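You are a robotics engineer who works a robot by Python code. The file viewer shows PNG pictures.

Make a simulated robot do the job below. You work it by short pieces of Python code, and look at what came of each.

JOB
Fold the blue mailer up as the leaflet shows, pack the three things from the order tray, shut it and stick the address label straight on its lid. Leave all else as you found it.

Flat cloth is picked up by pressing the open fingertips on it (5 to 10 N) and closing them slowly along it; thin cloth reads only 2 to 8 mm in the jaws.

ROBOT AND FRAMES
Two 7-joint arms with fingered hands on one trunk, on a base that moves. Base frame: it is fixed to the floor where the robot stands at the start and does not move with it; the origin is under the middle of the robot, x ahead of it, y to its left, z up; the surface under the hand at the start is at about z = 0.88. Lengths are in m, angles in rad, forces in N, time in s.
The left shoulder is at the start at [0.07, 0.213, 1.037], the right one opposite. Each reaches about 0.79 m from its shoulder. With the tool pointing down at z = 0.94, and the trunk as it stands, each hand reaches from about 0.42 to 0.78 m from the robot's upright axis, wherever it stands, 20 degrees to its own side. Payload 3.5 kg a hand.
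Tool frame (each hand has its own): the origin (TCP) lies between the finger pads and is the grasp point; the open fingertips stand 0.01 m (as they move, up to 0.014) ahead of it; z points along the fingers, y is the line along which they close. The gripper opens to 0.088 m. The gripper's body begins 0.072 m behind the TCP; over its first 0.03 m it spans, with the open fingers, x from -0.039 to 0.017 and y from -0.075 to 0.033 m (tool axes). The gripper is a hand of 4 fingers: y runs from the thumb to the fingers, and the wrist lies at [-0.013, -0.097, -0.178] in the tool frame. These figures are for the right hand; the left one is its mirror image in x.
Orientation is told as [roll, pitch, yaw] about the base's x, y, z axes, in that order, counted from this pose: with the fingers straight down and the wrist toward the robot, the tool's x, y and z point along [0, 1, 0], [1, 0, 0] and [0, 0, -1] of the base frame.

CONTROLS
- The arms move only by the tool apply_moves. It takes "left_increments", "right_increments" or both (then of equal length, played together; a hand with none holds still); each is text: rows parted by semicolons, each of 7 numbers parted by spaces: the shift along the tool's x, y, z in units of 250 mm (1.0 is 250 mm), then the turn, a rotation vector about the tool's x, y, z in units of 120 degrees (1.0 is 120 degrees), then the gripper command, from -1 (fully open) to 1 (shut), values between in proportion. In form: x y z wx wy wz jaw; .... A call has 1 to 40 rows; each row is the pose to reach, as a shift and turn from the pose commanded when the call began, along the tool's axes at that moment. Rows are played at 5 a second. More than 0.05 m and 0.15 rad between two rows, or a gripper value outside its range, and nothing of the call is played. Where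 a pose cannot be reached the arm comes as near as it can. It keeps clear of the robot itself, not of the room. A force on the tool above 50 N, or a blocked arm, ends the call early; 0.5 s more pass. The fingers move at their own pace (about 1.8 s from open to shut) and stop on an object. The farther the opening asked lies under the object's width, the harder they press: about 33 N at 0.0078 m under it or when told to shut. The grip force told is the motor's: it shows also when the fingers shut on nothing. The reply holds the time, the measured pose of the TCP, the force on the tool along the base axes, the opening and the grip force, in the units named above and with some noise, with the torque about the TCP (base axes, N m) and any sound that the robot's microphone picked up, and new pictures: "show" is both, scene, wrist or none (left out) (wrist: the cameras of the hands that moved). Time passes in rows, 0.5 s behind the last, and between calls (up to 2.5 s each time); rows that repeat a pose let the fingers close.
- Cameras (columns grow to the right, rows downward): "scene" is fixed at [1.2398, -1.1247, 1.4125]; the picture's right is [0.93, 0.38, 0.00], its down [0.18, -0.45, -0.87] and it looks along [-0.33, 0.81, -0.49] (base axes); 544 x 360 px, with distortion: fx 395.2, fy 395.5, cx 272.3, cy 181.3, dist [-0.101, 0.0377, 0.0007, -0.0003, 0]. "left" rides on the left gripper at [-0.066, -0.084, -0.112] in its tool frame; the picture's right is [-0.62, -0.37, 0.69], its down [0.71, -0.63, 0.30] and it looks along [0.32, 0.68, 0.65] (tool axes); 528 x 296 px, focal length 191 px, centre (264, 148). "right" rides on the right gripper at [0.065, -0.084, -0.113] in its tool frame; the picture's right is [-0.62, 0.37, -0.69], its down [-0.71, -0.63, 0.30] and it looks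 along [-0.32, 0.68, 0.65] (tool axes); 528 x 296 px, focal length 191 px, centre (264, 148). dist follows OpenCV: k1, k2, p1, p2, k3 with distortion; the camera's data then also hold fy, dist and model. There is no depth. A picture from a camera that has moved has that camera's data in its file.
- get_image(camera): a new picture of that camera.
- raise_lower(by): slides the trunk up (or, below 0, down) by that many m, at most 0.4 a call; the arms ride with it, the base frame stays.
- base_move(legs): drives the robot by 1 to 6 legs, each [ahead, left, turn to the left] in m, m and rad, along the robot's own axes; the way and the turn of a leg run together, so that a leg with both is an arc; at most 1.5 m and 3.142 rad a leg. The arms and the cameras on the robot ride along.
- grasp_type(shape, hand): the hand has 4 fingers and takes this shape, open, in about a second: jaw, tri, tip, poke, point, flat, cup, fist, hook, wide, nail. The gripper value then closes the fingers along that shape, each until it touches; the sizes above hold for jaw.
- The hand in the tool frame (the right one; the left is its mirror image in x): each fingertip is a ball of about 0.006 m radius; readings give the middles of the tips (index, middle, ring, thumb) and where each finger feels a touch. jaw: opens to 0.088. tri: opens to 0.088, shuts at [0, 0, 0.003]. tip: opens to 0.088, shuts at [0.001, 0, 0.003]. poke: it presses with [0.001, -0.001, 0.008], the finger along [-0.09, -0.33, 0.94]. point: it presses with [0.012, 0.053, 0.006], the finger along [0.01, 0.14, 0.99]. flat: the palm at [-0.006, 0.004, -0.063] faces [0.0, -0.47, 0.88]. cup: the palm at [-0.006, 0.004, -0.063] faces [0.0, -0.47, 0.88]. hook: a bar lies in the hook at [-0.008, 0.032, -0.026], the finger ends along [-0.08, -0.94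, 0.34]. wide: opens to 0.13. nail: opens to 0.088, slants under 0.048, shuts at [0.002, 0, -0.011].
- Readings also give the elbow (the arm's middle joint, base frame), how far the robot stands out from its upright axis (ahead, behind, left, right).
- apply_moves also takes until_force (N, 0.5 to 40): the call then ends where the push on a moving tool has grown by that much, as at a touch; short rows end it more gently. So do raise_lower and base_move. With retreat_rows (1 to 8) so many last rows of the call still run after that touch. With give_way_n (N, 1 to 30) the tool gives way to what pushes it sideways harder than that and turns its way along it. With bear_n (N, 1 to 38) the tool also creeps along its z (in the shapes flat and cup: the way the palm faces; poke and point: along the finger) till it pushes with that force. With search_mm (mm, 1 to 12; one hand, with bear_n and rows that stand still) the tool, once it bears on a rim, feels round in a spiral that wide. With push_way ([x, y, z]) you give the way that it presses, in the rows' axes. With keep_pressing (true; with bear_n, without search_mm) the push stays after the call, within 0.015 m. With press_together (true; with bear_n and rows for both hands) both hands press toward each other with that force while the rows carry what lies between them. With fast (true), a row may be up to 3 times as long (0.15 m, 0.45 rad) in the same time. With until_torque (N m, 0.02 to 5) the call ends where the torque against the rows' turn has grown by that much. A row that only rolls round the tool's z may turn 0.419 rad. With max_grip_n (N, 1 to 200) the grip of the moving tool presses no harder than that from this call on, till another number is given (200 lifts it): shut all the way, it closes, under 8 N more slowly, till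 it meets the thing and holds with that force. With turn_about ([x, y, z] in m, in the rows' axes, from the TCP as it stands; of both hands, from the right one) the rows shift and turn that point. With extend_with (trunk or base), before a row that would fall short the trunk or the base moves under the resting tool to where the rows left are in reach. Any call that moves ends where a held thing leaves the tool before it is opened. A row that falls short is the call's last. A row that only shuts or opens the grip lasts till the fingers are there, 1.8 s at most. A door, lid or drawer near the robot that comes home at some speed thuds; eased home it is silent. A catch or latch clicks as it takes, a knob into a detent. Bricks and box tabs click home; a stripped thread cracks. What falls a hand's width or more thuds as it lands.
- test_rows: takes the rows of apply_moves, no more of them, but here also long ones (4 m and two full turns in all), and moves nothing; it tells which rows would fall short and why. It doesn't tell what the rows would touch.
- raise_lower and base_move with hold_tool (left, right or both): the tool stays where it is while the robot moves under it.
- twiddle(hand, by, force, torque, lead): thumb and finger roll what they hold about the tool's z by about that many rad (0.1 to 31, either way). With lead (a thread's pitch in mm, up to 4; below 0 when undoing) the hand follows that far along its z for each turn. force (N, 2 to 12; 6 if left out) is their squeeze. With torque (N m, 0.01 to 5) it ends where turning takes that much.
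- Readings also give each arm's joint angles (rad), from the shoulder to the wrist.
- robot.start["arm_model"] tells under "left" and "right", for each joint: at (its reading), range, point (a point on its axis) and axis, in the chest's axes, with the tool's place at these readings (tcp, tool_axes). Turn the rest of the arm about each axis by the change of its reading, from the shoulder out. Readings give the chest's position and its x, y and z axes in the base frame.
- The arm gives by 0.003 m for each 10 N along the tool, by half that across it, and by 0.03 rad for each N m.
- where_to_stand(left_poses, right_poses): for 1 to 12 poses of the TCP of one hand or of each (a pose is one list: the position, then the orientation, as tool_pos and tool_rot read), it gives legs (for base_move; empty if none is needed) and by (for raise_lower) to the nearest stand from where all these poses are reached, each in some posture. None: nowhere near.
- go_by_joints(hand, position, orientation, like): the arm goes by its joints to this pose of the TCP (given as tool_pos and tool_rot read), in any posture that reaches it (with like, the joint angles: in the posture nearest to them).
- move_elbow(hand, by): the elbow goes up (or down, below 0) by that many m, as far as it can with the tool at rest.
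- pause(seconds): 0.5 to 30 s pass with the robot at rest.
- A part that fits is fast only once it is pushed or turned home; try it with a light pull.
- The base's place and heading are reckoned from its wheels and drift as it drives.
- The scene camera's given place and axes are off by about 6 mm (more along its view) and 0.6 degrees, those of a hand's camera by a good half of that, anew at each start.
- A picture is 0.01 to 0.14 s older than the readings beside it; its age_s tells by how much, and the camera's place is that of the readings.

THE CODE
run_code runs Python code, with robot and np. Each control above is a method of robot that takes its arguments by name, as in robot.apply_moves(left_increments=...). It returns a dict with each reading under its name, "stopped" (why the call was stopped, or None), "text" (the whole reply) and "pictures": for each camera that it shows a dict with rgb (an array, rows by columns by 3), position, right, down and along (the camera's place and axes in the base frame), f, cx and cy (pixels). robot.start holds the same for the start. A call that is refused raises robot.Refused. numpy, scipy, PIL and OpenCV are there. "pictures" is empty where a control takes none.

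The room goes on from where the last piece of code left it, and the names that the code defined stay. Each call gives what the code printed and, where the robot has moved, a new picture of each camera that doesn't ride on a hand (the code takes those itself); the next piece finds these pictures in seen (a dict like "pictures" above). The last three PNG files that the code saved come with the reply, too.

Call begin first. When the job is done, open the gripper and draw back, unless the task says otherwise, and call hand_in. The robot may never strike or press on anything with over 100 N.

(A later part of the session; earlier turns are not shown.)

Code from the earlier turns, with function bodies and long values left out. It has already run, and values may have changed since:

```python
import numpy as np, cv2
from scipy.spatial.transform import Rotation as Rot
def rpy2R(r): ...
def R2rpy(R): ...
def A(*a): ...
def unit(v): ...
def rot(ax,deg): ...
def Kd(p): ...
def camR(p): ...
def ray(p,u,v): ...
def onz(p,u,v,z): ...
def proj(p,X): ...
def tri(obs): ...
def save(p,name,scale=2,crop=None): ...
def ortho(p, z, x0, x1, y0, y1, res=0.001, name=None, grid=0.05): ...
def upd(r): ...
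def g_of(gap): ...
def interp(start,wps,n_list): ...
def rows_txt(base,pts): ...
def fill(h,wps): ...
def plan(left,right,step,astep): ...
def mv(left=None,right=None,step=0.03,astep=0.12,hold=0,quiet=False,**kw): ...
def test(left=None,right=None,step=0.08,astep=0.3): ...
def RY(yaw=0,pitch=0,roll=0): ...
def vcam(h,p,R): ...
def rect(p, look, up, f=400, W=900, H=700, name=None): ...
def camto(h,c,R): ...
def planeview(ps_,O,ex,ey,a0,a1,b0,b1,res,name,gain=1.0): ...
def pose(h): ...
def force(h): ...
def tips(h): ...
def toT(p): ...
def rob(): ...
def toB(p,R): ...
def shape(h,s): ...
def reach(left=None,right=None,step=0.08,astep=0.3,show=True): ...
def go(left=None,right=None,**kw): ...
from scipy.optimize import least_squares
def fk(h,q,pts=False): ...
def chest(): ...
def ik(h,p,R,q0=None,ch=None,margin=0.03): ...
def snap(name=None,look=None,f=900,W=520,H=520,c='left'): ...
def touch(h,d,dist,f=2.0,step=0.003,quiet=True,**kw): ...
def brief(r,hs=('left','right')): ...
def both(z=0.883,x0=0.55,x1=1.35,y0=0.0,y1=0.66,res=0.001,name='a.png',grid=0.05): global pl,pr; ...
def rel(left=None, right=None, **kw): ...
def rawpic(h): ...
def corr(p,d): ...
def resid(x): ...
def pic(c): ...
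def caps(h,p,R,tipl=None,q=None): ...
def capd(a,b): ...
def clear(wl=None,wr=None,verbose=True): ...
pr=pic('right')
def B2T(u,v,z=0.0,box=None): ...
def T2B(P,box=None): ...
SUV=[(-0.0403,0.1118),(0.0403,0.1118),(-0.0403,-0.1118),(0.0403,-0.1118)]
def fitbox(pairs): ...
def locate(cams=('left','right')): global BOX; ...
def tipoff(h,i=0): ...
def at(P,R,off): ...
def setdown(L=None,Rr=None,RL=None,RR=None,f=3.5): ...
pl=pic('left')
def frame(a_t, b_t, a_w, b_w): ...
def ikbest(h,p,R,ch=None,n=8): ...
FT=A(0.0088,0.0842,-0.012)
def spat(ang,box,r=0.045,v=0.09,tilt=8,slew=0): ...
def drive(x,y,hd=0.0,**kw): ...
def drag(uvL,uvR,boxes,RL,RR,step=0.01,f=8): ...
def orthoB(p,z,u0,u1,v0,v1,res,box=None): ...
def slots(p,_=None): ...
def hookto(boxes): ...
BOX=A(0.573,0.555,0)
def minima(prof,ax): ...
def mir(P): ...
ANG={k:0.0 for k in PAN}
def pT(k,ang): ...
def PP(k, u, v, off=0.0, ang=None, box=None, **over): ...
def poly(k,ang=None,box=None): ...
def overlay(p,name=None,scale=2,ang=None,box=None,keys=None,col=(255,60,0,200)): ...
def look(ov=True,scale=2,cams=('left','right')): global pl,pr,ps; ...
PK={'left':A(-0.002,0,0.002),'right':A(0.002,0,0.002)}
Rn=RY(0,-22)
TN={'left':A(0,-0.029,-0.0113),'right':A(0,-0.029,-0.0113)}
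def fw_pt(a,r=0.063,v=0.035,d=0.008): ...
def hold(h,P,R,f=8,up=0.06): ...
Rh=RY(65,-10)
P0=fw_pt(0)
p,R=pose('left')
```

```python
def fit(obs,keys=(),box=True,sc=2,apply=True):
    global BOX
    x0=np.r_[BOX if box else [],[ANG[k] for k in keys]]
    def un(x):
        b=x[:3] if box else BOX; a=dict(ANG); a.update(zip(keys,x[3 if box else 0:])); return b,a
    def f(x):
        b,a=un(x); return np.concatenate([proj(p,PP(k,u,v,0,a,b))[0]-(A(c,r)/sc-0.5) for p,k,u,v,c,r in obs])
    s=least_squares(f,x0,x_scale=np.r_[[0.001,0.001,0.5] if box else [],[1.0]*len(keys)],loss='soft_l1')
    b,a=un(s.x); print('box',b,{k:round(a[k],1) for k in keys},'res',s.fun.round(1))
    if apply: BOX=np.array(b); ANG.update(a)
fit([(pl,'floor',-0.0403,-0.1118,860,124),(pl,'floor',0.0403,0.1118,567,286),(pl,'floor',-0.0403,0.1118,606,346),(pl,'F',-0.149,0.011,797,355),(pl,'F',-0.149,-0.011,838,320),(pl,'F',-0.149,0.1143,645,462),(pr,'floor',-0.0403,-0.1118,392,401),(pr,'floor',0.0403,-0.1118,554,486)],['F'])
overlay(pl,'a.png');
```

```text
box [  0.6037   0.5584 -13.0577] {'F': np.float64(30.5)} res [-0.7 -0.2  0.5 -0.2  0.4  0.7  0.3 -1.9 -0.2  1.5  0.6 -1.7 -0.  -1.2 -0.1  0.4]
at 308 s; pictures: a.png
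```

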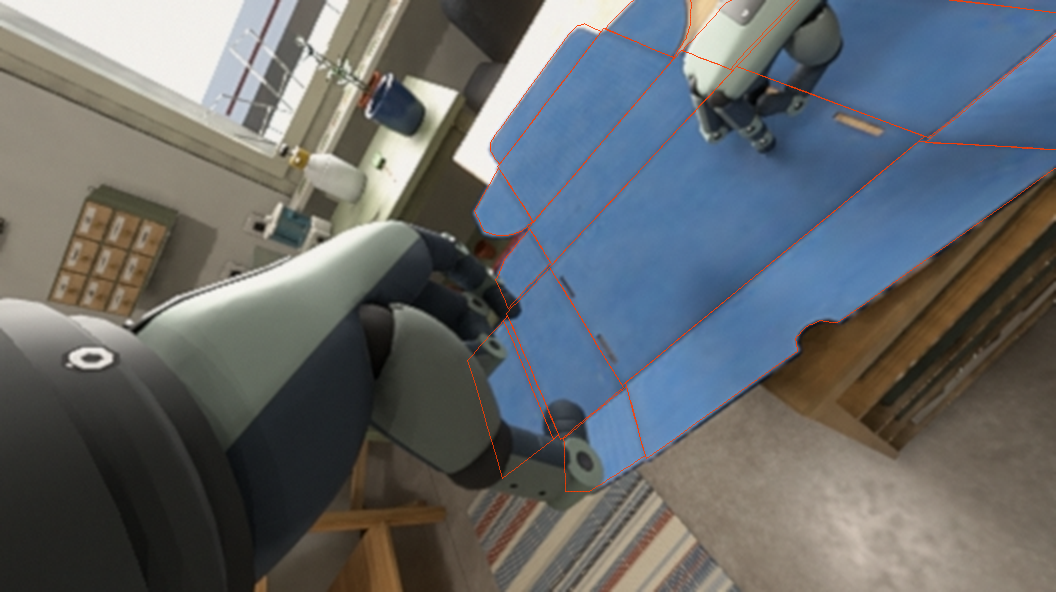

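```python
rel(right=(0,0,0.05),quiet=True)
shape('right','jaw')
def RB(yaw=0,pitch=0,roll=0): return RY(BOX[2]+yaw,pitch,roll)
def hold2(h,u,v,yaw,f=22,pitch=0,g=-1,up=0.09):
    R=RB(yaw,pitch)
    go(**{h:[(B2T(u,v,up),R,g),(B2T(u,v,0.02),R,g)]},quiet=True,step=0.02)
    touch(h,A(0,0,-1),0.02,4,0.002)
    return rel(**{h:(0,0,0)},hold=9,bear_n=f,push_way=list(R.T@A(0,0,-1)),keep_pressing=True)
Rn=RB(0,-22)
wr=(B2T(-0.022,-0.022,0.012),RB(85,0))
for a in(30,70,110):
    wl=at(fw_pt(a,0.06,0.085),Rn,TN['left']); clear(wl,wr)
hold2('right',-0.022,-0.022,85)
P0=fw_pt(27,0.062,0.085)
go(left=[at(P0+A(-0.035,0,0.08),Rn,TN['left']),at(P0+A(-0.03,0,-0.002),Rn,TN['left']),at(P0,Rn,TN['left'])],step=0.015,hold=1)
for seg in([35,45,55],[65,75]):
    mv(left=[at(fw_pt(a,0.06,0.085),Rn,TN['left']) for a in seg],step=0.006,hold=4)
ANG['F']=75; look()
```

```text
left ik err 0.0000 q [ 2.46  0.68  0.48  2.05  0.28  0.44 -0.68] lowest 0.039 th1
right ik err 0.0000 q [ 1.96 -0.1   0.69  0.77  0.11 -0.87 -1.09] lowest 0.045 th1
hand-hand [(np.float64(0.065), 'f0a', 'f0a'), (np.float64(0.066), 'f0b', 'f0a'), (np.float64(0.066), 'f0a', 'f0b')]
left ik err 0.0000 q [ 2.48  0.61  0.52  1.93  0.31  0.32 -0.63] lowest 0.07 th1
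right ik err 0.0000 q [ 1.96 -0.1   0.69  0.77  0.11 -0.87 -1.09] lowest 0.045 th1
hand-hand [(np.float64(0.06), 'f0b', 'f0a'), (np.float64(0.061), 'f0b', 'f0b'), (np.float64(0.062), 'f0a', 'palm1')]
left ik err 0.0000 q [ 2.39  0.52  0.55  1.74  0.29  0.24 -0.62] lowest 0.075 th1
right ik err 0.0000 q [ 1.96 -0.1   0.69  0.77  0.11 -0.87 -1.09] lowest 0.045 th1
hand-hand [(np.float64(0.058), 'f0b', 'f0a'), (np.float64(0.059), 'th2', 'f0a'), (np.float64(0.059), 'f0a', 'palm1')]
t=316.1 stop=None
  right p=[0.5778 0.543  0.8911] rpy=[-0.7 -2.  72.1] F=[-3.4 -4.2 21.9] gap=0.0824 g=0.1
  | right_touch: [-, [-0.0071, 0.0517, 0.0092], -, [0.0016, -0.0528, 0.0067]]
t=319.8 stop=None
  left p=[0.525  0.6629 0.904 ] rpy=[  0.  -21.8 -12.8] F=[-0.8  0.4 -0.7] gap=0.0439 g=0.2
  | right_touch: [-, [-0.0071, 0.0533, 0.009], -, [0.0027, -0.0533, 0.0064]]
t=321.9 stop=None
  left p=[0.5388 0.6618 0.9253] rpy=[ -0.3 -22.5 -13.2] F=[-1.6 -1.  -3.7] gap=0.0439 g=0.0
  | left_touch: [-, -, -, [-0.0006, -0.0237, -0.0118]]
  | right_touch: [-, [-0.0071, 0.0526, 0.0089], -, [0.0031, -0.0544, 0.0061]]
t=324.0 stop=None
  left p=[0.5565 0.6565 0.9372] rpy=[  0.5 -21.9 -13. ] F=[-2.7  2.2 -2.5] gap=0.0439 g=0.0
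  | left_touch: [-, -, -, [-0.0004, -0.0238, -0.0105]]
  | right_touch: [-, [-0.0069, 0.0532, 0.0086], -, [0.0037, -0.0541, 0.0055]]
at 325 s; pictures: scene, left.png, right.png
```

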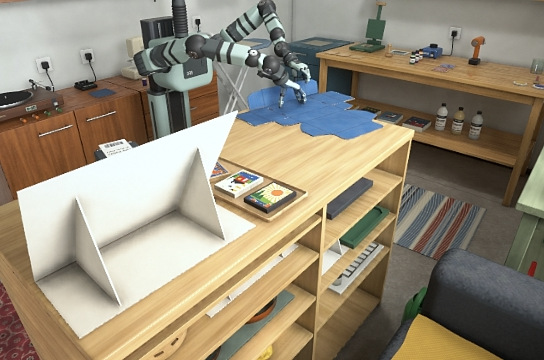

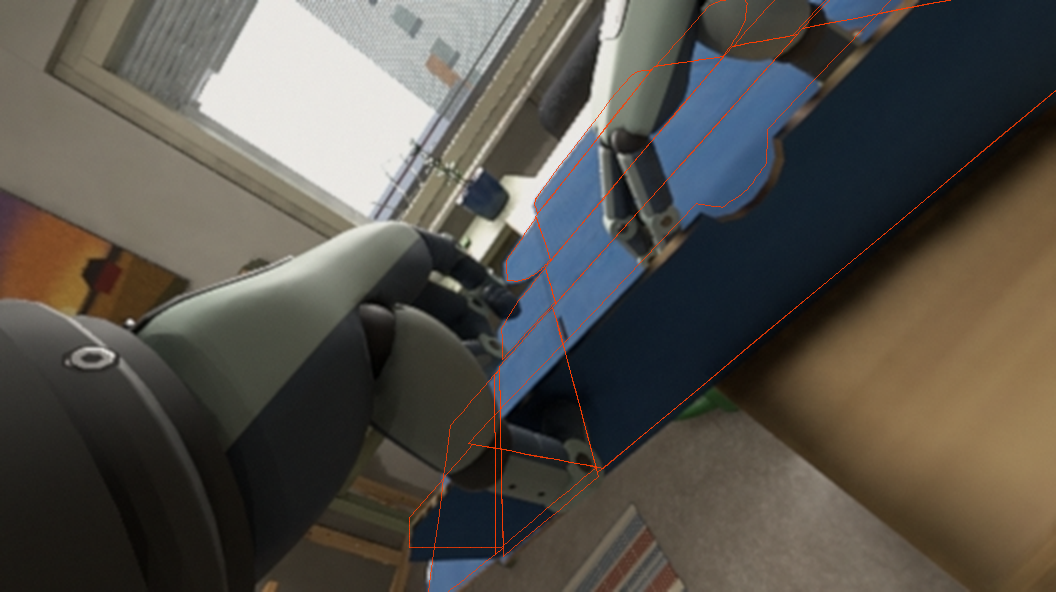

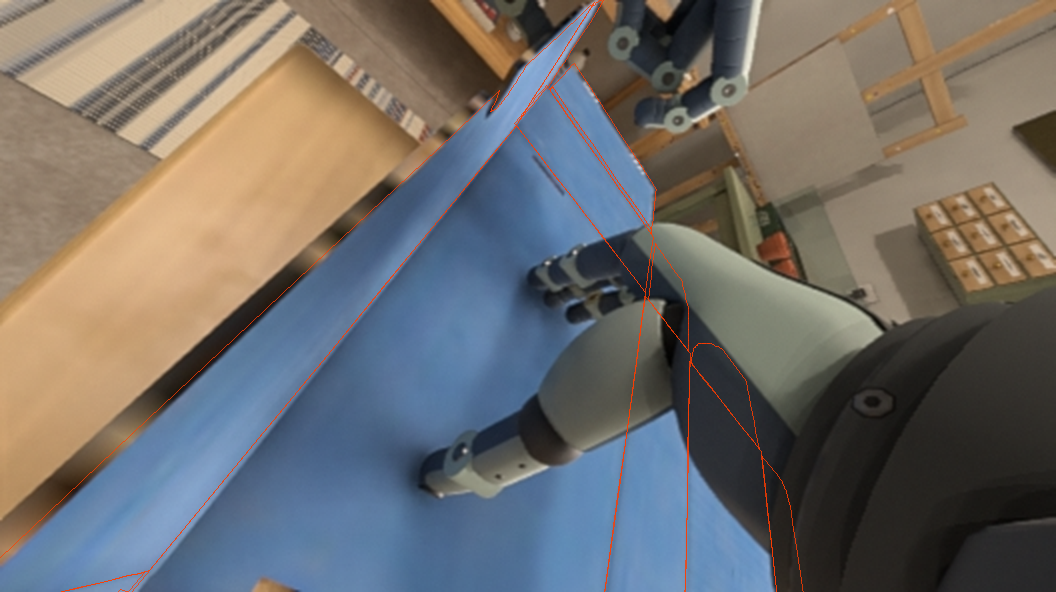

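```python
mv(left=[at(fw_pt(a,0.06,0.085),Rn,TN['left']) for a in (85,95,104)],step=0.005,hold=4)
ANG['F']=104; overlay(pic('right'),'a.png')
mv(left=[at(fw_pt(a,0.06,0.085),Rn,TN['left']) for a in (90,75,65)],step=0.006,hold=3)
ANG['F']=90; look()
```

```text
t=329.1 stop=None
  left p=[0.5867 0.6494 0.9468] rpy=[  0.  -22.2 -13.3] F=[-3.4  0.9  0.1] gap=0.0439 g=0.1
  | left_touch: [-, -, -, [0.002, -0.0243, -0.004]]
  | right_touch: [-, [-0.0073, 0.0529, 0.009], -, [0.0028, -0.0553, 0.0055]]
t=332.4 stop=None
  left p=[0.5507 0.6574 0.9301] rpy=[ -0.5 -21.8 -12.7] F=[-0.3 -0.4  0.7] gap=0.0445 g=0.0
  | right_touch: [-, [-0.0075, 0.0535, 0.0102], -, [0.0033, -0.0526, 0.0062]]
at 333 s; pictures: scene, a.png, left.png, right.png
```

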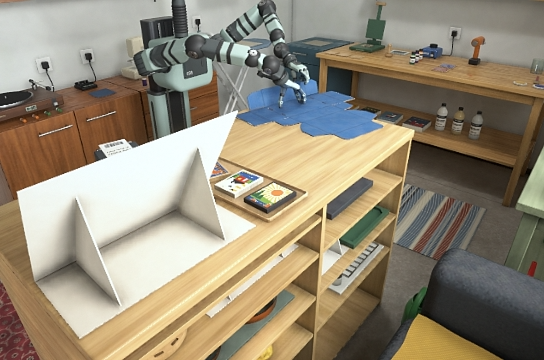

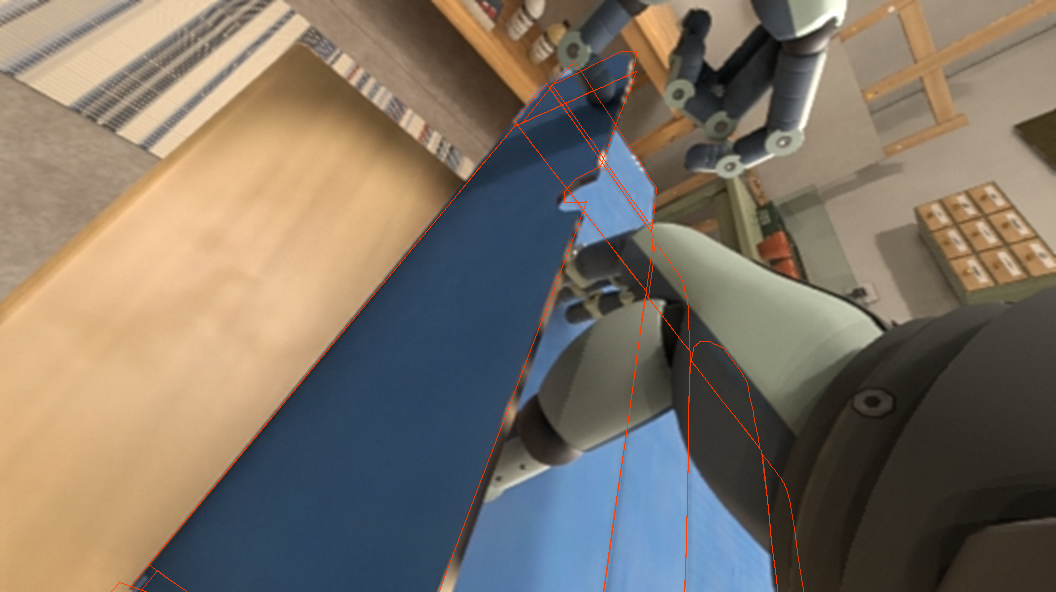

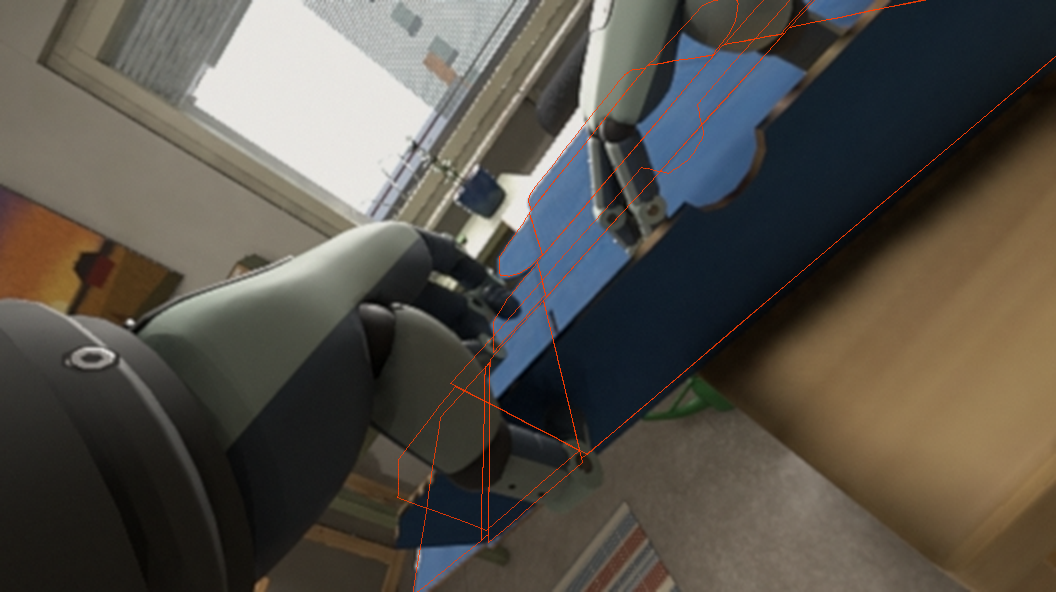

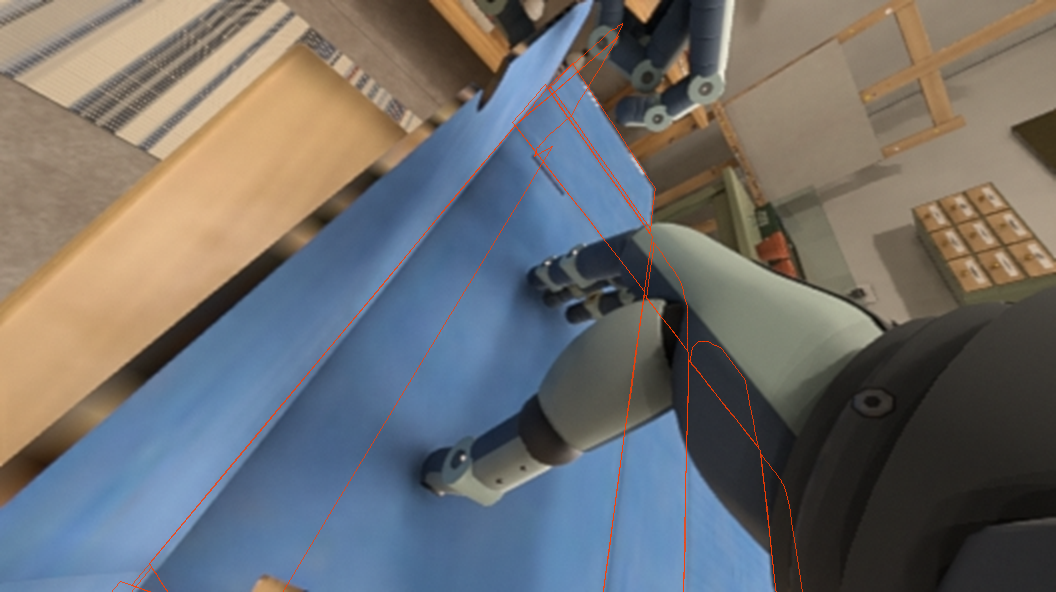

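```python
fit([(pl,'F',-0.149,0.011,686,204),(pl,'F',-0.149,-0.011,758,130),(pr,'F',-0.149,-0.011,478,92),(pr,'F',-0.149,0.011,506,58)],['F'],box=False)
rel(right=(0,0,0.02),quiet=True)
hold2('right',0.012,-0.025,80,up=0.035)
mv(left=[at(fw_pt(a,0.06,0.085),Rn,TN['left']) for a in (80,95,105,115,123,130)],step=0.006,hold=5)
ANG['F']=130; overlay(pic('right'),'a.png')
mv(left=[at(fw_pt(a,0.06,0.085),Rn,TN['left']) for a in (115,100,85,70)],step=0.008,hold=3)
ANG['F']=90; look()
```

```text
box [  0.6037   0.5584 -13.0577] {'F': np.float64(70.7)} res [ 0.1 -4.3  0.  -4.9 -0.  -9.   1.  -3.5]
t=342.0 stop=None
  right p=[0.6122 0.5323 0.8904] rpy=[-1.  -1.8 67.3] F=[-4.9 -1.9 22.3] gap=0.0820 g=0.1
  | right_touch: [-, [-0.0055, 0.0512, 0.0082], -, [0.0001, -0.051, 0.006]]
t=346.2 stop=None
  left p=[0.6104 0.644  0.9359] rpy=[ -0.  -22.  -12.9] F=[-3.5  1.4  1.1] gap=0.0440 g=0.1
  | left_touch: [-, -, -, [0.0025, -0.0244, -0.0037]]
  | right_touch: [-, [-0.0062, 0.0531, 0.0091], -, [0.0039, -0.0538, 0.0054]]
t=349.8 stop=None
  left p=[0.5533 0.6579 0.9357] rpy=[ -0.  -22.1 -12.9] F=[ 0.3 -0.1 -0.3] gap=0.0440 g=0.0
  | right_touch: [-, [-0.0063, 0.0519, 0.009], -, [0.003, -0.0538, 0.0063]]
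at 350 s; pictures: scene, a.png, left.png, right.png
```

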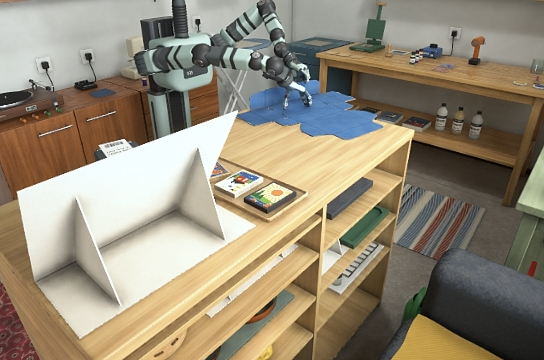

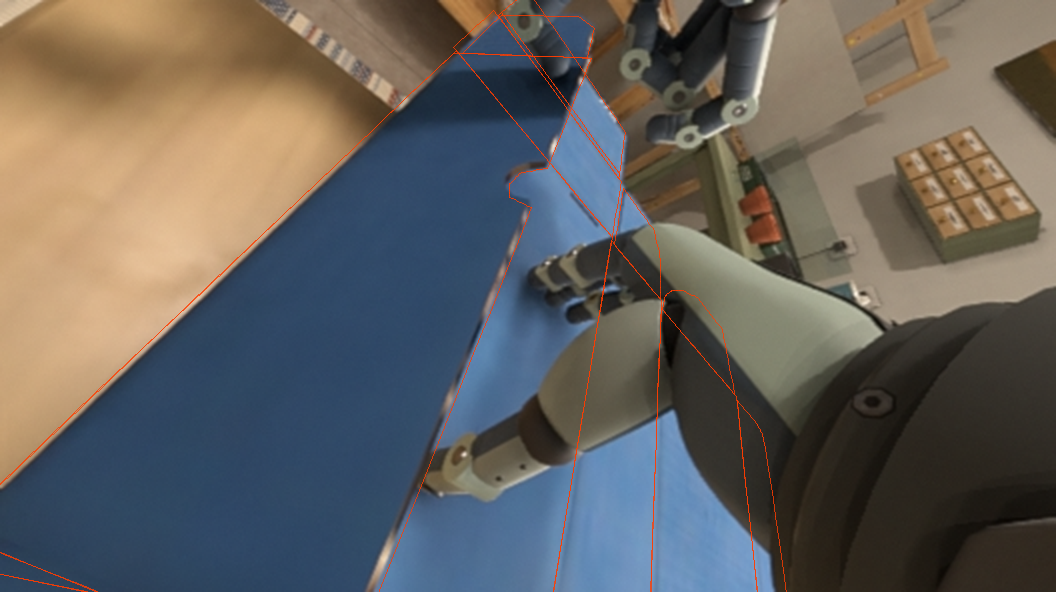

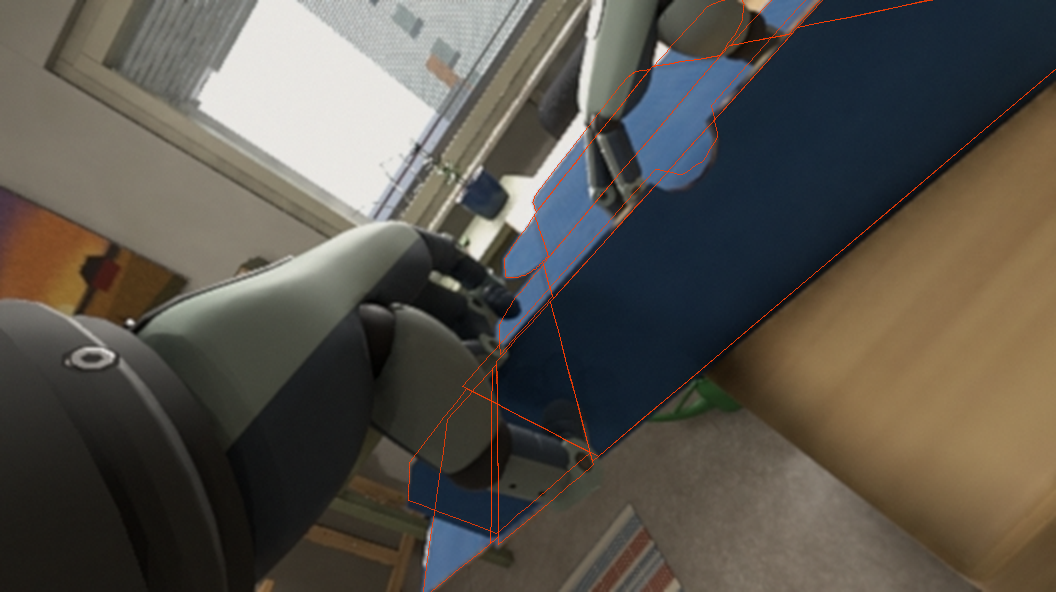

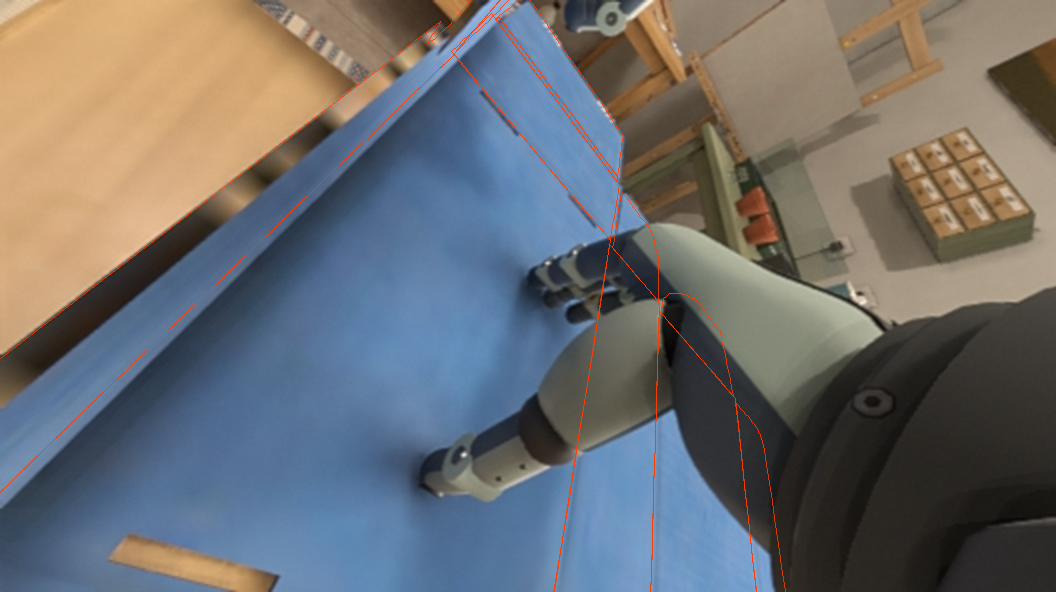

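```python
p,R=pose('left')
go(left=[(p+A(-0.02,0,0.06),R),(A(0.50,0.74,1.04),RY(-25,0))],quiet=True)
rel(right=(0,0,0.10),quiet=True,step=0.02)
ANG['F']=90
def wallgrip(h,v,z=0.052,yaw=0,pitch=0,g0=0.0):
    R=RB(yaw,pitch); P=PP('F',-0.075-z,v,0)
    go(**{h:[(P+A(0,0,0.07),R,g0)]},quiet=True)
    go(**{h:[(P,R,g0)]},quiet=True,step=0.015)
    return mv(**{h:[(None,None,1.0)]},hold=5,max_grip_n=20)
wallgrip('right',-0.035)
look()
```

```text
right hand would fall short: row 5 (row 5: the arm would meet the robot's body; short by 0.005 m and 0.07 rad; the last pose is in reach with the trunk moved by 0.05 m; with extend_with the robot looks for a place from which the rows are in reach)
Traceback (most recent call last):
  File "code55", line 11, in <module>
    wallgrip('right',-0.035)
    ~~~~~~~~^^^^^^^^^^^^^^^^
  File "code55", line 8, in wallgrip
    go(**{h:[(P+A(0,0,0.07),R,g0)]},quiet=True)
    ~~^^^^^^^^^^^^^^^^^^^^^^^^^^^^^^^^^^^^^^^^^
  File "code11", line 9, in go
    if not reach(left,right): raise Exception('not in reach')
                              ^^^^^^^^^^^^^^^^^^^^^^^^^^^^^^^
Exception: not in reach
at 356 s; pictures: scene
```

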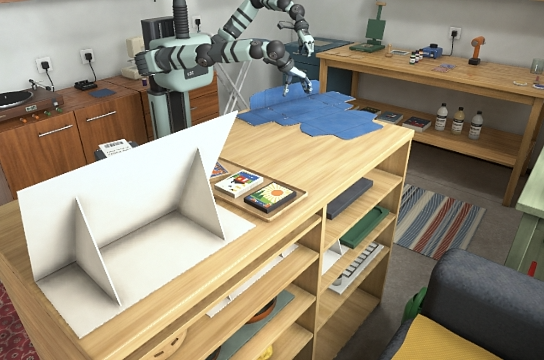

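```python
go(right=[(A(0.56,0.38,1.03),RY(15,0))],left=[(A(0.52,0.70,1.04),RY(-15,0))],quiet=True)
drive(-0.05,0.60)
locate()
wallgrip('right',-0.04)
look()
```

```text
drive None [-0.0424  0.6003  0.0113]
2 slots [((0.0403, 0.1118), [0.6704, 0.6574]), ((0.0403, 0.1118), [0.6727, 0.6586])]
t=367.4 stop=None
  right p=[0.5181 0.5352 0.9352] rpy=[ -0.2  -0.1 -13.2] F=[ 0.6 -0.  -0.2] gap=0.0001 g=19.7
  | right_touch: [[0.005, -0.0022, 0.0021], [-0.0094, -0.0018, 0.0025], [-0.0229, -0.0031, 0.0009], [0.0005, -0.0043, 0.0019]]
at 367 s; pictures: scene, left.png, right.png
```

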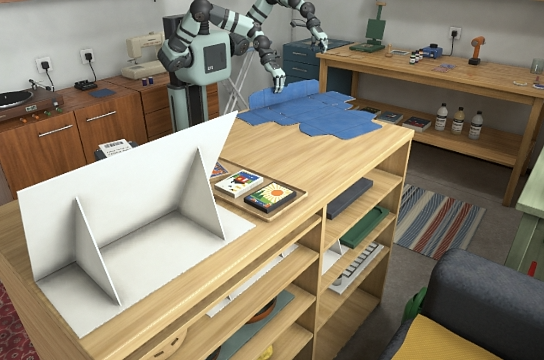

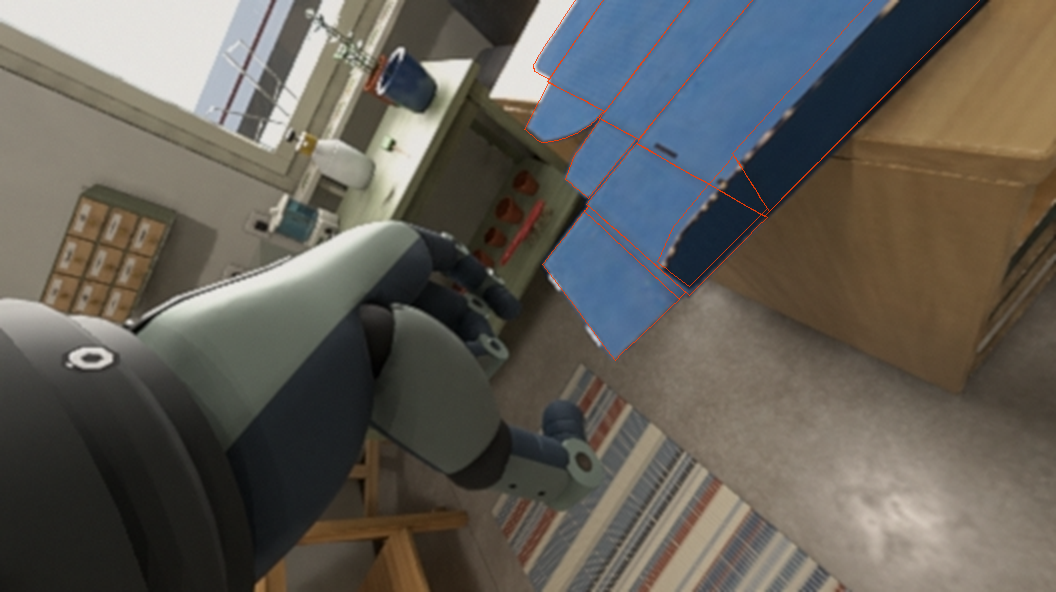

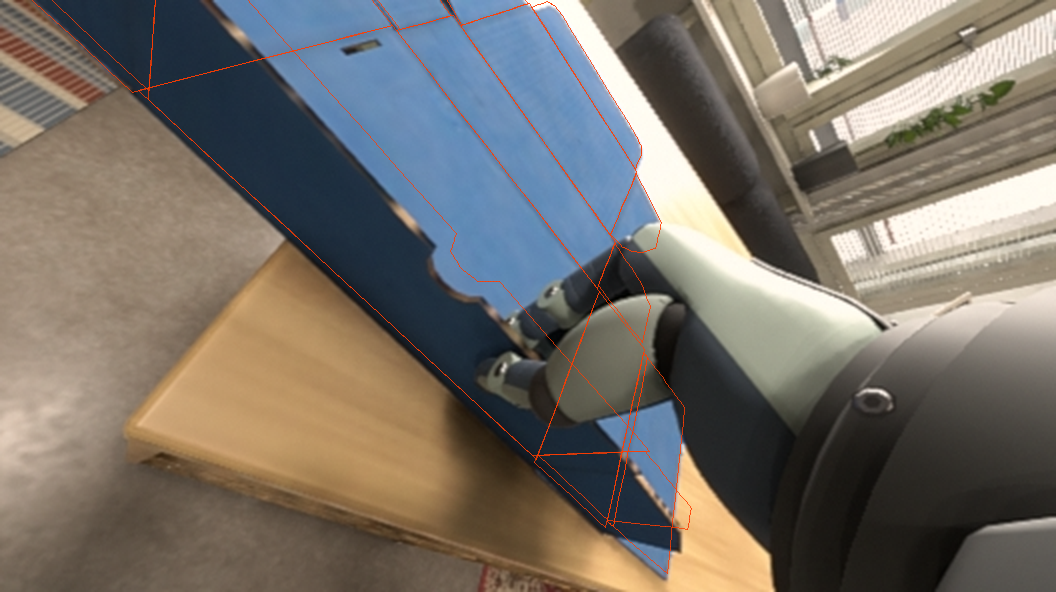

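```python
def carry(h,boxes,lift=0.0,step=0.012,astep=0.05,**kw):
    global BOX
    p,R=pose(h); loc=T2B(p); Rl=Rot.from_euler('z',-BOX[2],degrees=True).as_matrix()@R
    w=[(B2T(loc[0],loc[1],loc[2]+lift,b),Rot.from_euler('z',b[2],degrees=True).as_matrix()@Rl) for b in boxes]
    r=go(**{h:w},step=step,astep=astep,**kw); BOX=np.array(boxes[-1],float); return r
carry('right',[A(0.59,0.545,1),A(0.585,0.535,15)],hold=2)
mv(right=[(None,None,0.0)],hold=3,quiet=True)
rel(right=(0,0,0.08),quiet=True)
go(right=[(A(0.56,0.40,1.05),RY(25,5))],left=[(A(0.55,0.70,1.05),RY(-5,5))],quiet=True,hold=2)
locate(); look()
```

```text
t=370.1 stop=None
  right p=[0.522  0.4749 0.9347] rpy=[-0.1 -0.3 14.6] F=[-0.   1.5  3.4] gap=0.0001 g=19.8
  | right_touch: [[0.0063, -0.0002, 0.0038], [-0.0074, -0.004, 0.002], -, [0.0023, -0.0053, 0.0025]]
0 slots []
at 376 s; pictures: scene, left.png, right.png
```

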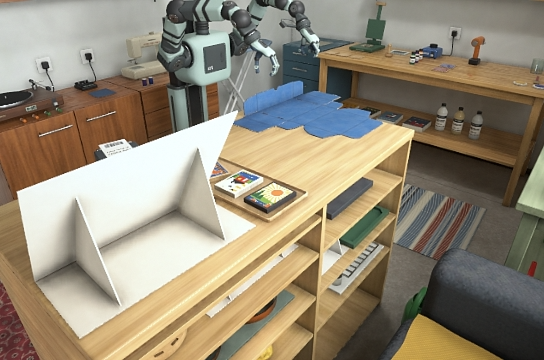

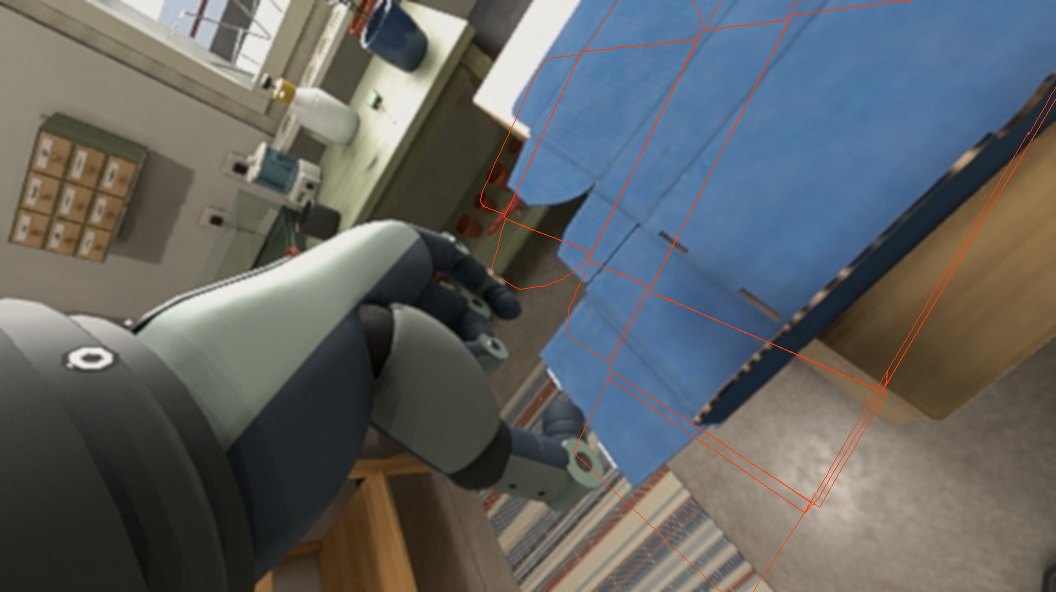

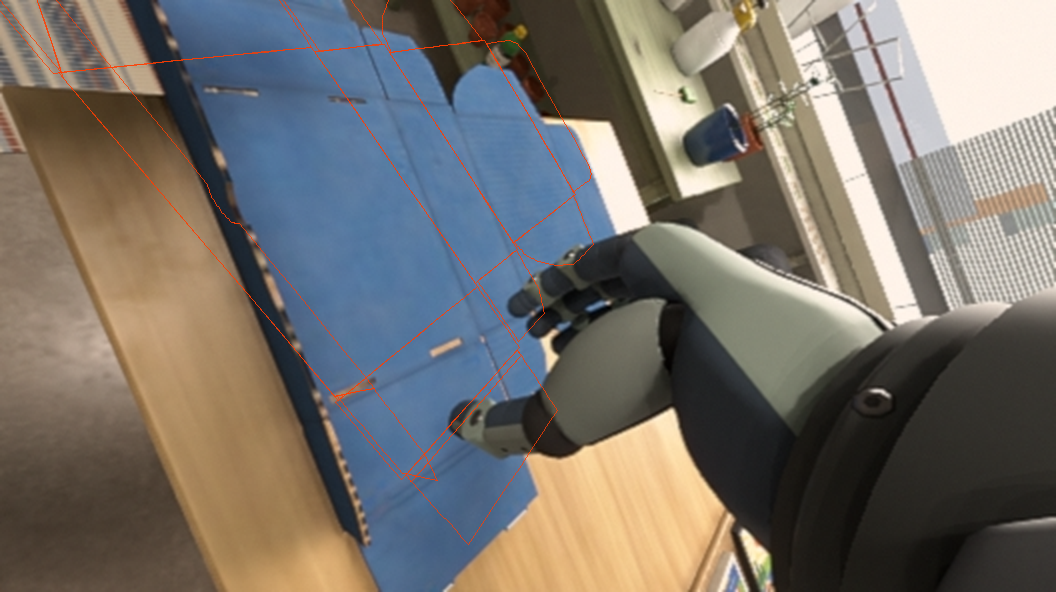

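```python
S=SUV
fit([(pl,'floor',*S[1],674,243),(pl,'floor',*S[0],761,304),(pr,'floor',*S[0],232,92),(pr,'floor',*S[1],348,100),(pr,'floor',*S[2],354,390),(pr,'floor',*S[3],446,348),(pl,'eFL',-0.131,0.186,694,424),(pr,'eFR',-0.131,-0.186,370,543)],['F'])
overlay(pl,'a.png')
def spat(ang,r=0.105,v=0.088,tilt=8,slew=0,d=0.008,roll=0):
    a=np.radians(ang); Rb=Rot.from_euler('z',BOX[2],degrees=True).as_matrix()
    w=Rb@A(np.cos(a),0,np.sin(a)); nrm=Rb@A(-np.sin(a),0,np.cos(a)); ev=Rb@A(0,1,0)
    P=B2T(0.077,v,0.001)+w*r-nrm*d
    f=unit(-ev*np.cos(np.radians(slew))+w*np.sin(np.radians(slew)))*np.cos(np.radians(tilt))+nrm*np.sin(np.radians(tilt))
    R=frame((0,0.88,0.47),(0,-0.47,0.88),f,rot(f,roll)@nrm)
    return at(P,R,FT)
for ch in [(0.10,0.62,1.037),(0.15,0.62,1.037),(0.15,0.68,1.037)]:
    print(ch)
    for ang,sl in((0,25),(45,15),(90,0),(130,-15)):
        p,R=spat(ang,slew=sl); e,q=ikbest('left',p,R,ch,4); print(ang,e,q.round(2), 'elbow',(np.array(ch)+fk('left',q,True)[2][3]).round(2))
```

```text
box [ 0.5976  0.5149 -1.3324] {'F': np.float64(86.5)} res [ 0.4 -0.6 -0.5 -0.5 -0.5 -1.9 -0.3 -0.7 -0.3 -0.4  0.5 -0.5  0.6 -1.8 -0.   0.4]
(0.1, 0.62, 1.037)
0 0.0 [ 0.93  0.15  2.15  0.53 -0.34 -1.19  1.22] elbow [0.41 0.85 0.87]
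45 0.0405 [ 1.2   0.08  2.07  0.2   0.   -1.74  0.52] elbow [0.45 0.83 0.94]
90 0.0212 [ 1.49  0.12  1.51  0.24  0.   -1.98 -0.1 ] elbow [0.46 0.84 1.01]
130 0.0 [ 2.01  0.57  1.    1.38  0.17 -1.19 -0.75] elbow [0.41 0.97 1.13]
(0.15, 0.62, 1.037)
0 0.0 [ 0.77  0.38  2.11  1.05 -0.34 -0.94  1.15] elbow [0.43 0.92 0.84]
45 0.0058 [ 1.19  0.06  2.05  0.2   0.   -1.86  0.47] elbow [0.5  0.83 0.94]
90 0.0 [ 1.58  0.31  1.4   0.68  0.46 -1.83 -0.57] elbow [0.51 0.9  1.04]
130 0.0 [ 2.11  0.68  0.93  1.66  0.11 -1.05 -0.69] elbow [0.44 1.   1.15]
(0.15, 0.68, 1.037)
0 0.0 [ 0.91  0.22  1.73  0.84 -0.84 -0.81  1.49] elbow [0.45 0.93 0.86]
45 0.0091 [ 1.19 -0.04  2.03  0.2   0.   -1.76  0.43] elbow [0.5  0.86 0.94]
90 0.0 [ 1.56  0.19  1.46  0.63  0.42 -1.74 -0.5 ] elbow [0.51 0.92 1.03]
130 0.0 [ 2.03  0.56  1.07  1.63  0.15 -0.95 -0.65] elbow [0.46 1.03 1.14]
at 376 s; pictures: a.png
```

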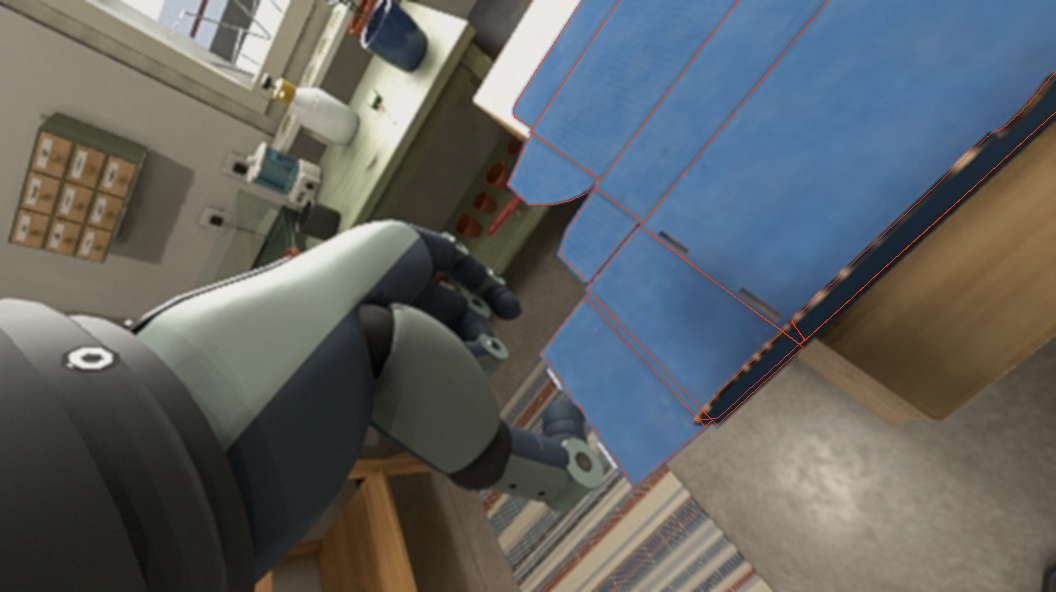

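```python
B_now=BOX.copy(); BOX=A(0.57,0.54,18)
for ch in [(0.10,0.62,1.037)]:
    for ang,sl in((0,15),(45,5),(90,0),(130,-10)):
        p,R=spat(ang,slew=sl); e,q=ikbest('left',p,R,ch,4); print(ang,e,q.round(2), 'elbow',(np.array(ch)+fk('left',q,True)[2][3]).round(2))
    print('hold1',ik('right',B2T(-0.01,-0.03,0.012),RB(70,0),None,ch))
    print('hold2',ik('right',B2T(0.0,-0.235,0.012),RB(20,0),None,ch))
BOX=B_now
def grip2(vl=0.10,vr=-0.10,z=0.054,pitch=0,gN=10):
    R=RB(0,pitch); PL=PP('F',-0.075-z,vl); PR=PP('F',-0.075-z,vr); up=A(0,0,0.07)
    go(left=[(PL+up,R,0.1)],right=[(PR+up,R,0.1)],quiet=True)
    go(left=[(PL,R,0.1)],right=[(PR,R,0.1)],quiet=True,step=0.015)
    return mv(left=[(None,None,1.0)],right=[(None,None,1.0)],hold=5,max_grip_n=gN)
def carry2(boxes,lift=0.002,step=0.012,astep=0.05,**kw):
    global BOX
    W={}
    for h in('left','right'):
        p,R=pose(h); loc=T2B(p); Rl=Rot.from_euler('z',-BOX[2],degrees=True).as_matrix()@R
        W[h]=[(B2T(loc[0],loc[1],loc[2]+lift,b),Rot.from_euler('z',b[2],degrees=True).as_matrix()@Rl) for b in [BOX]+list(boxes)]
    r=go(**W,step=step,astep=astep,**kw); BOX=np.array(boxes[-1],float); return r
shape('left','jaw')
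grip2()
```

```text
0 0.0 [ 0.54  0.57  2.35  1.35 -0.22 -0.83  0.99] elbow [0.32 0.98 0.83]
45 0.0 [ 1.    0.6   1.95  1.05 -0.43 -1.34  0.79] elbow [0.39 0.98 0.91]
90 0.0 [ 1.54  0.83  1.4   1.43 -0.22 -1.23  0.02] elbow [0.39 1.03 1.03]
130 0.0 [ 1.89  1.01  1.35  1.98  0.46 -0.68 -0.73] elbow [0.34 1.07 1.09]
hold1 (array([ 2.3911,  0.5423,  0.5515,  1.7918,  0.1375, -0.7083, -1.549 ]), np.float64(1.6563891218727192e-06))
hold2 (array([ 2.5192,  0.8066,  0.3179,  1.6588,  0.3177, -0.4716, -1.2549]), np.float64(2.0422809809084068e-06))
t=383.6 stop=None
  left p=[0.5249 0.6199 0.9373] rpy=[ 0.2 -0.1 -1.8] F=[ 0.2 -0.4  0.6] gap=0.0000 g=10.0
  right p=[0.5125 0.4164 0.9355] rpy=[-0.   0.1 -1.5] F=[1.4 0.5 0. ] gap=0.0000 g=10.0
  | left_touch: [[-0.0054, -0.0017, 0.0038], [0.009, -0.0015, 0.0029], [0.0228, -0.0028, 0.0019], [-0.0006, -0.0048, 0.002]]
  | right_touch: [[0.0049, -0.0011, 0.0033], [-0.0093, -0.0013, 0.0017], [-0.0228, -0.0023, 0.0014], [0.0, -0.0037, 0.0015]]
at 384 s; pictures: scene
```

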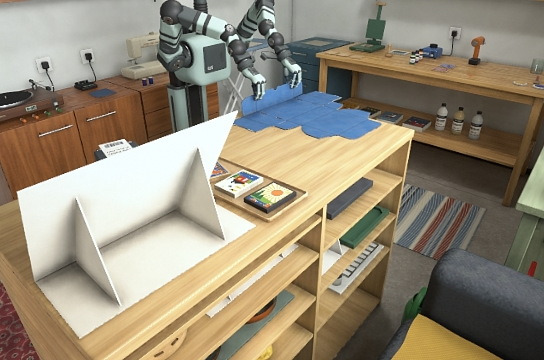

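```python
carry2([A(0.572,0.538,18)],hold=2)
rel((0,0,-0.002),(0,0,-0.002),quiet=True)
mv(left=[(None,None,0.1)],right=[(None,None,0.1)],hold=3,quiet=True,max_grip_n=200)
rel((0,0,0.08),(0,0,0.08),quiet=True)
go(right=[(A(0.60,0.40,1.05),RY(35,5))],left=[(A(0.54,0.72,1.05),RY(5,5))],quiet=True,hold=2)
locate(); look()
```

```text
t=385.9 stop=None
  left p=[0.4663 0.6116 0.938 ] rpy=[ 0.1  0.  17.5] F=[-0.5  0.4 -0.1] gap=0.0000 g=10.2
  right p=[0.5244 0.4173 0.9374] rpy=[ 0.1  0.4 17.7] F=[-0.  1.  0.] gap=0.0000 g=10.3
  | left_touch: [[-0.0053, -0.0019, 0.0029], [0.0086, -0.0024, 0.0027], [0.0226, -0.0034, 0.0007], [0.0, -0.0056, 0.0018]]
  | right_touch: [[0.0048, -0.0002, 0.0037], [-0.0091, -0.0012, 0.0029], [-0.0234, -0.0017, 0.0009], [-0.0001, -0.0035, 0.0023]]
6 slots [((-0.0403, 0.1118), [0.4969, 0.6319]), ((0.0403, 0.1118), [0.5741, 0.6557]), ((-0.0403, 0.1118), [0.4972, 0.6316]), ((0.0403, 0.1118), [0.5733, 0.6554]), ((-0.0403, -0.1118), [0.5626, 0.4175]), ((0.0403, -0.1118), [0.6401, 0.4413])]
BOX [ 0.5683  0.5366 17.134 ] 0.0006464462520181513
at 393 s; pictures: scene, left.png, right.png
```

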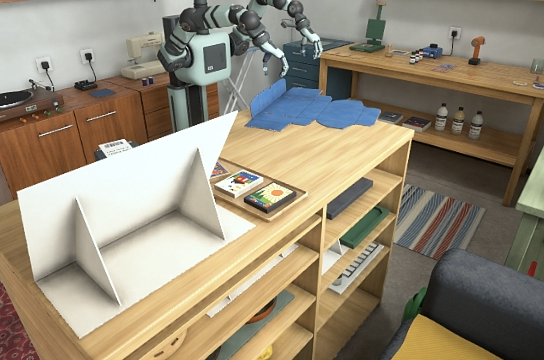

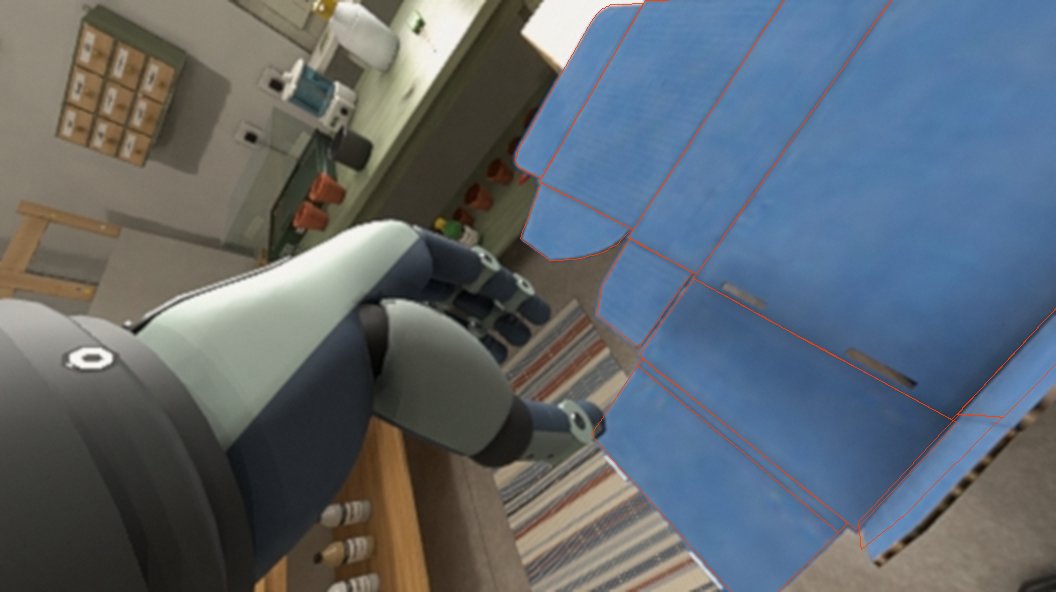

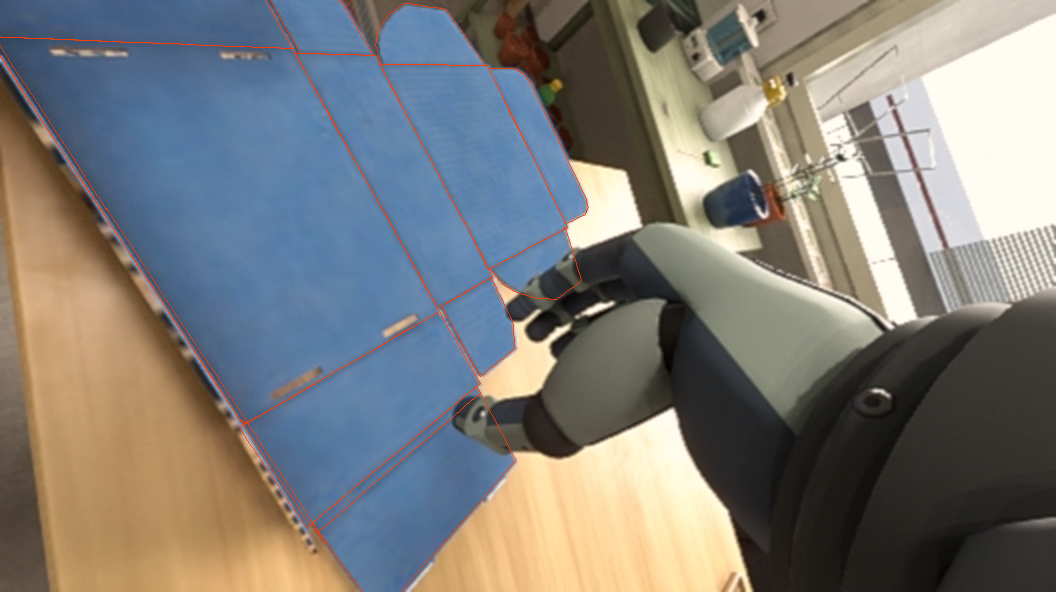

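```python
fit([(pl,'eFL',-0.131,0.186,878,565),(pr,'eFR',-0.131,-0.186,315,551)],['F'],box=False)
go(right=[(A(0.46,0.40,1.05),RY(35,5))],left=[(A(0.44,0.74,1.05),RY(5,5))],quiet=True) if reach(right=[(A(0.46,0.40,1.05),RY(35,5))],left=[(A(0.44,0.74,1.05),RY(5,5))]) else None
drive(0.10,0.62); locate()
shape('left','flat')
ev=unit(B2T(0,1)-B2T(0,0)); eu=unit(B2T(1,0)-B2T(0,0))
def sh(w,d): return (w[0]+np.array(d),w[1])
path=[(A(0.60,0.88,1.08),RY(-20,-15)),sh(spat(130,slew=-10),ev*0.22+A(0.05,0,0.05)),sh(spat(90),ev*0.2),sh(spat(45,slew=5),ev*0.2),sh(spat(0,slew=15),ev*0.2+A(0,0,-0.03))]
for w in path: print(w[0],np.degrees(R2rpy(w[1])).round(0))
test(left=path)
```

```text
box [ 0.5683  0.5366 17.134 ] {'F': np.float64(80.6)} res [-0.2 -1.4 -0.8  1. ]
drive None [ 0.0879  0.6183 -0.2179]
5 slots [((0.0403, 0.1118), [0.5723, 0.6541]), ((-0.0403, 0.1118), [0.4967, 0.6304]), ((0.0403, 0.1118), [0.5718, 0.6538]), ((-0.0403, -0.1118), [0.5613, 0.4167]), ((0.0403, -0.1118), [0.6389, 0.4405])]
BOX [ 0.5671  0.5354 17.182 ] 0.0011292828630066754
[0.6  0.88 1.08] [  0. -15. -20.]
[0.477  0.8901 1.0083] [-49.  -6. -51.]
[0.5027 0.8953 0.9958] [-90.   0. -53.]
[0.584  0.921  0.9806] [-134.   11.  -55.]
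[0.6235 0.9324 0.8842] [180.  20. -58.]
left hand would fall short: row 15 (row 15: joint 3, 5 at its end (1 is at the shoulder); short by 0.011 m and 0.087 rad; another posture of the arm reaches the last pose; with extend_with the robot looks for a place from which the rows are in reach)
left fingertips at the last pose, as now bent (base frame): [[0.898, 0.645, 0.841], [0.882, 0.632, 0.845], [0.863, 0.634, 0.842], [0.916, 0.688, 0.832]]
at 397 s; pictures: scene
```

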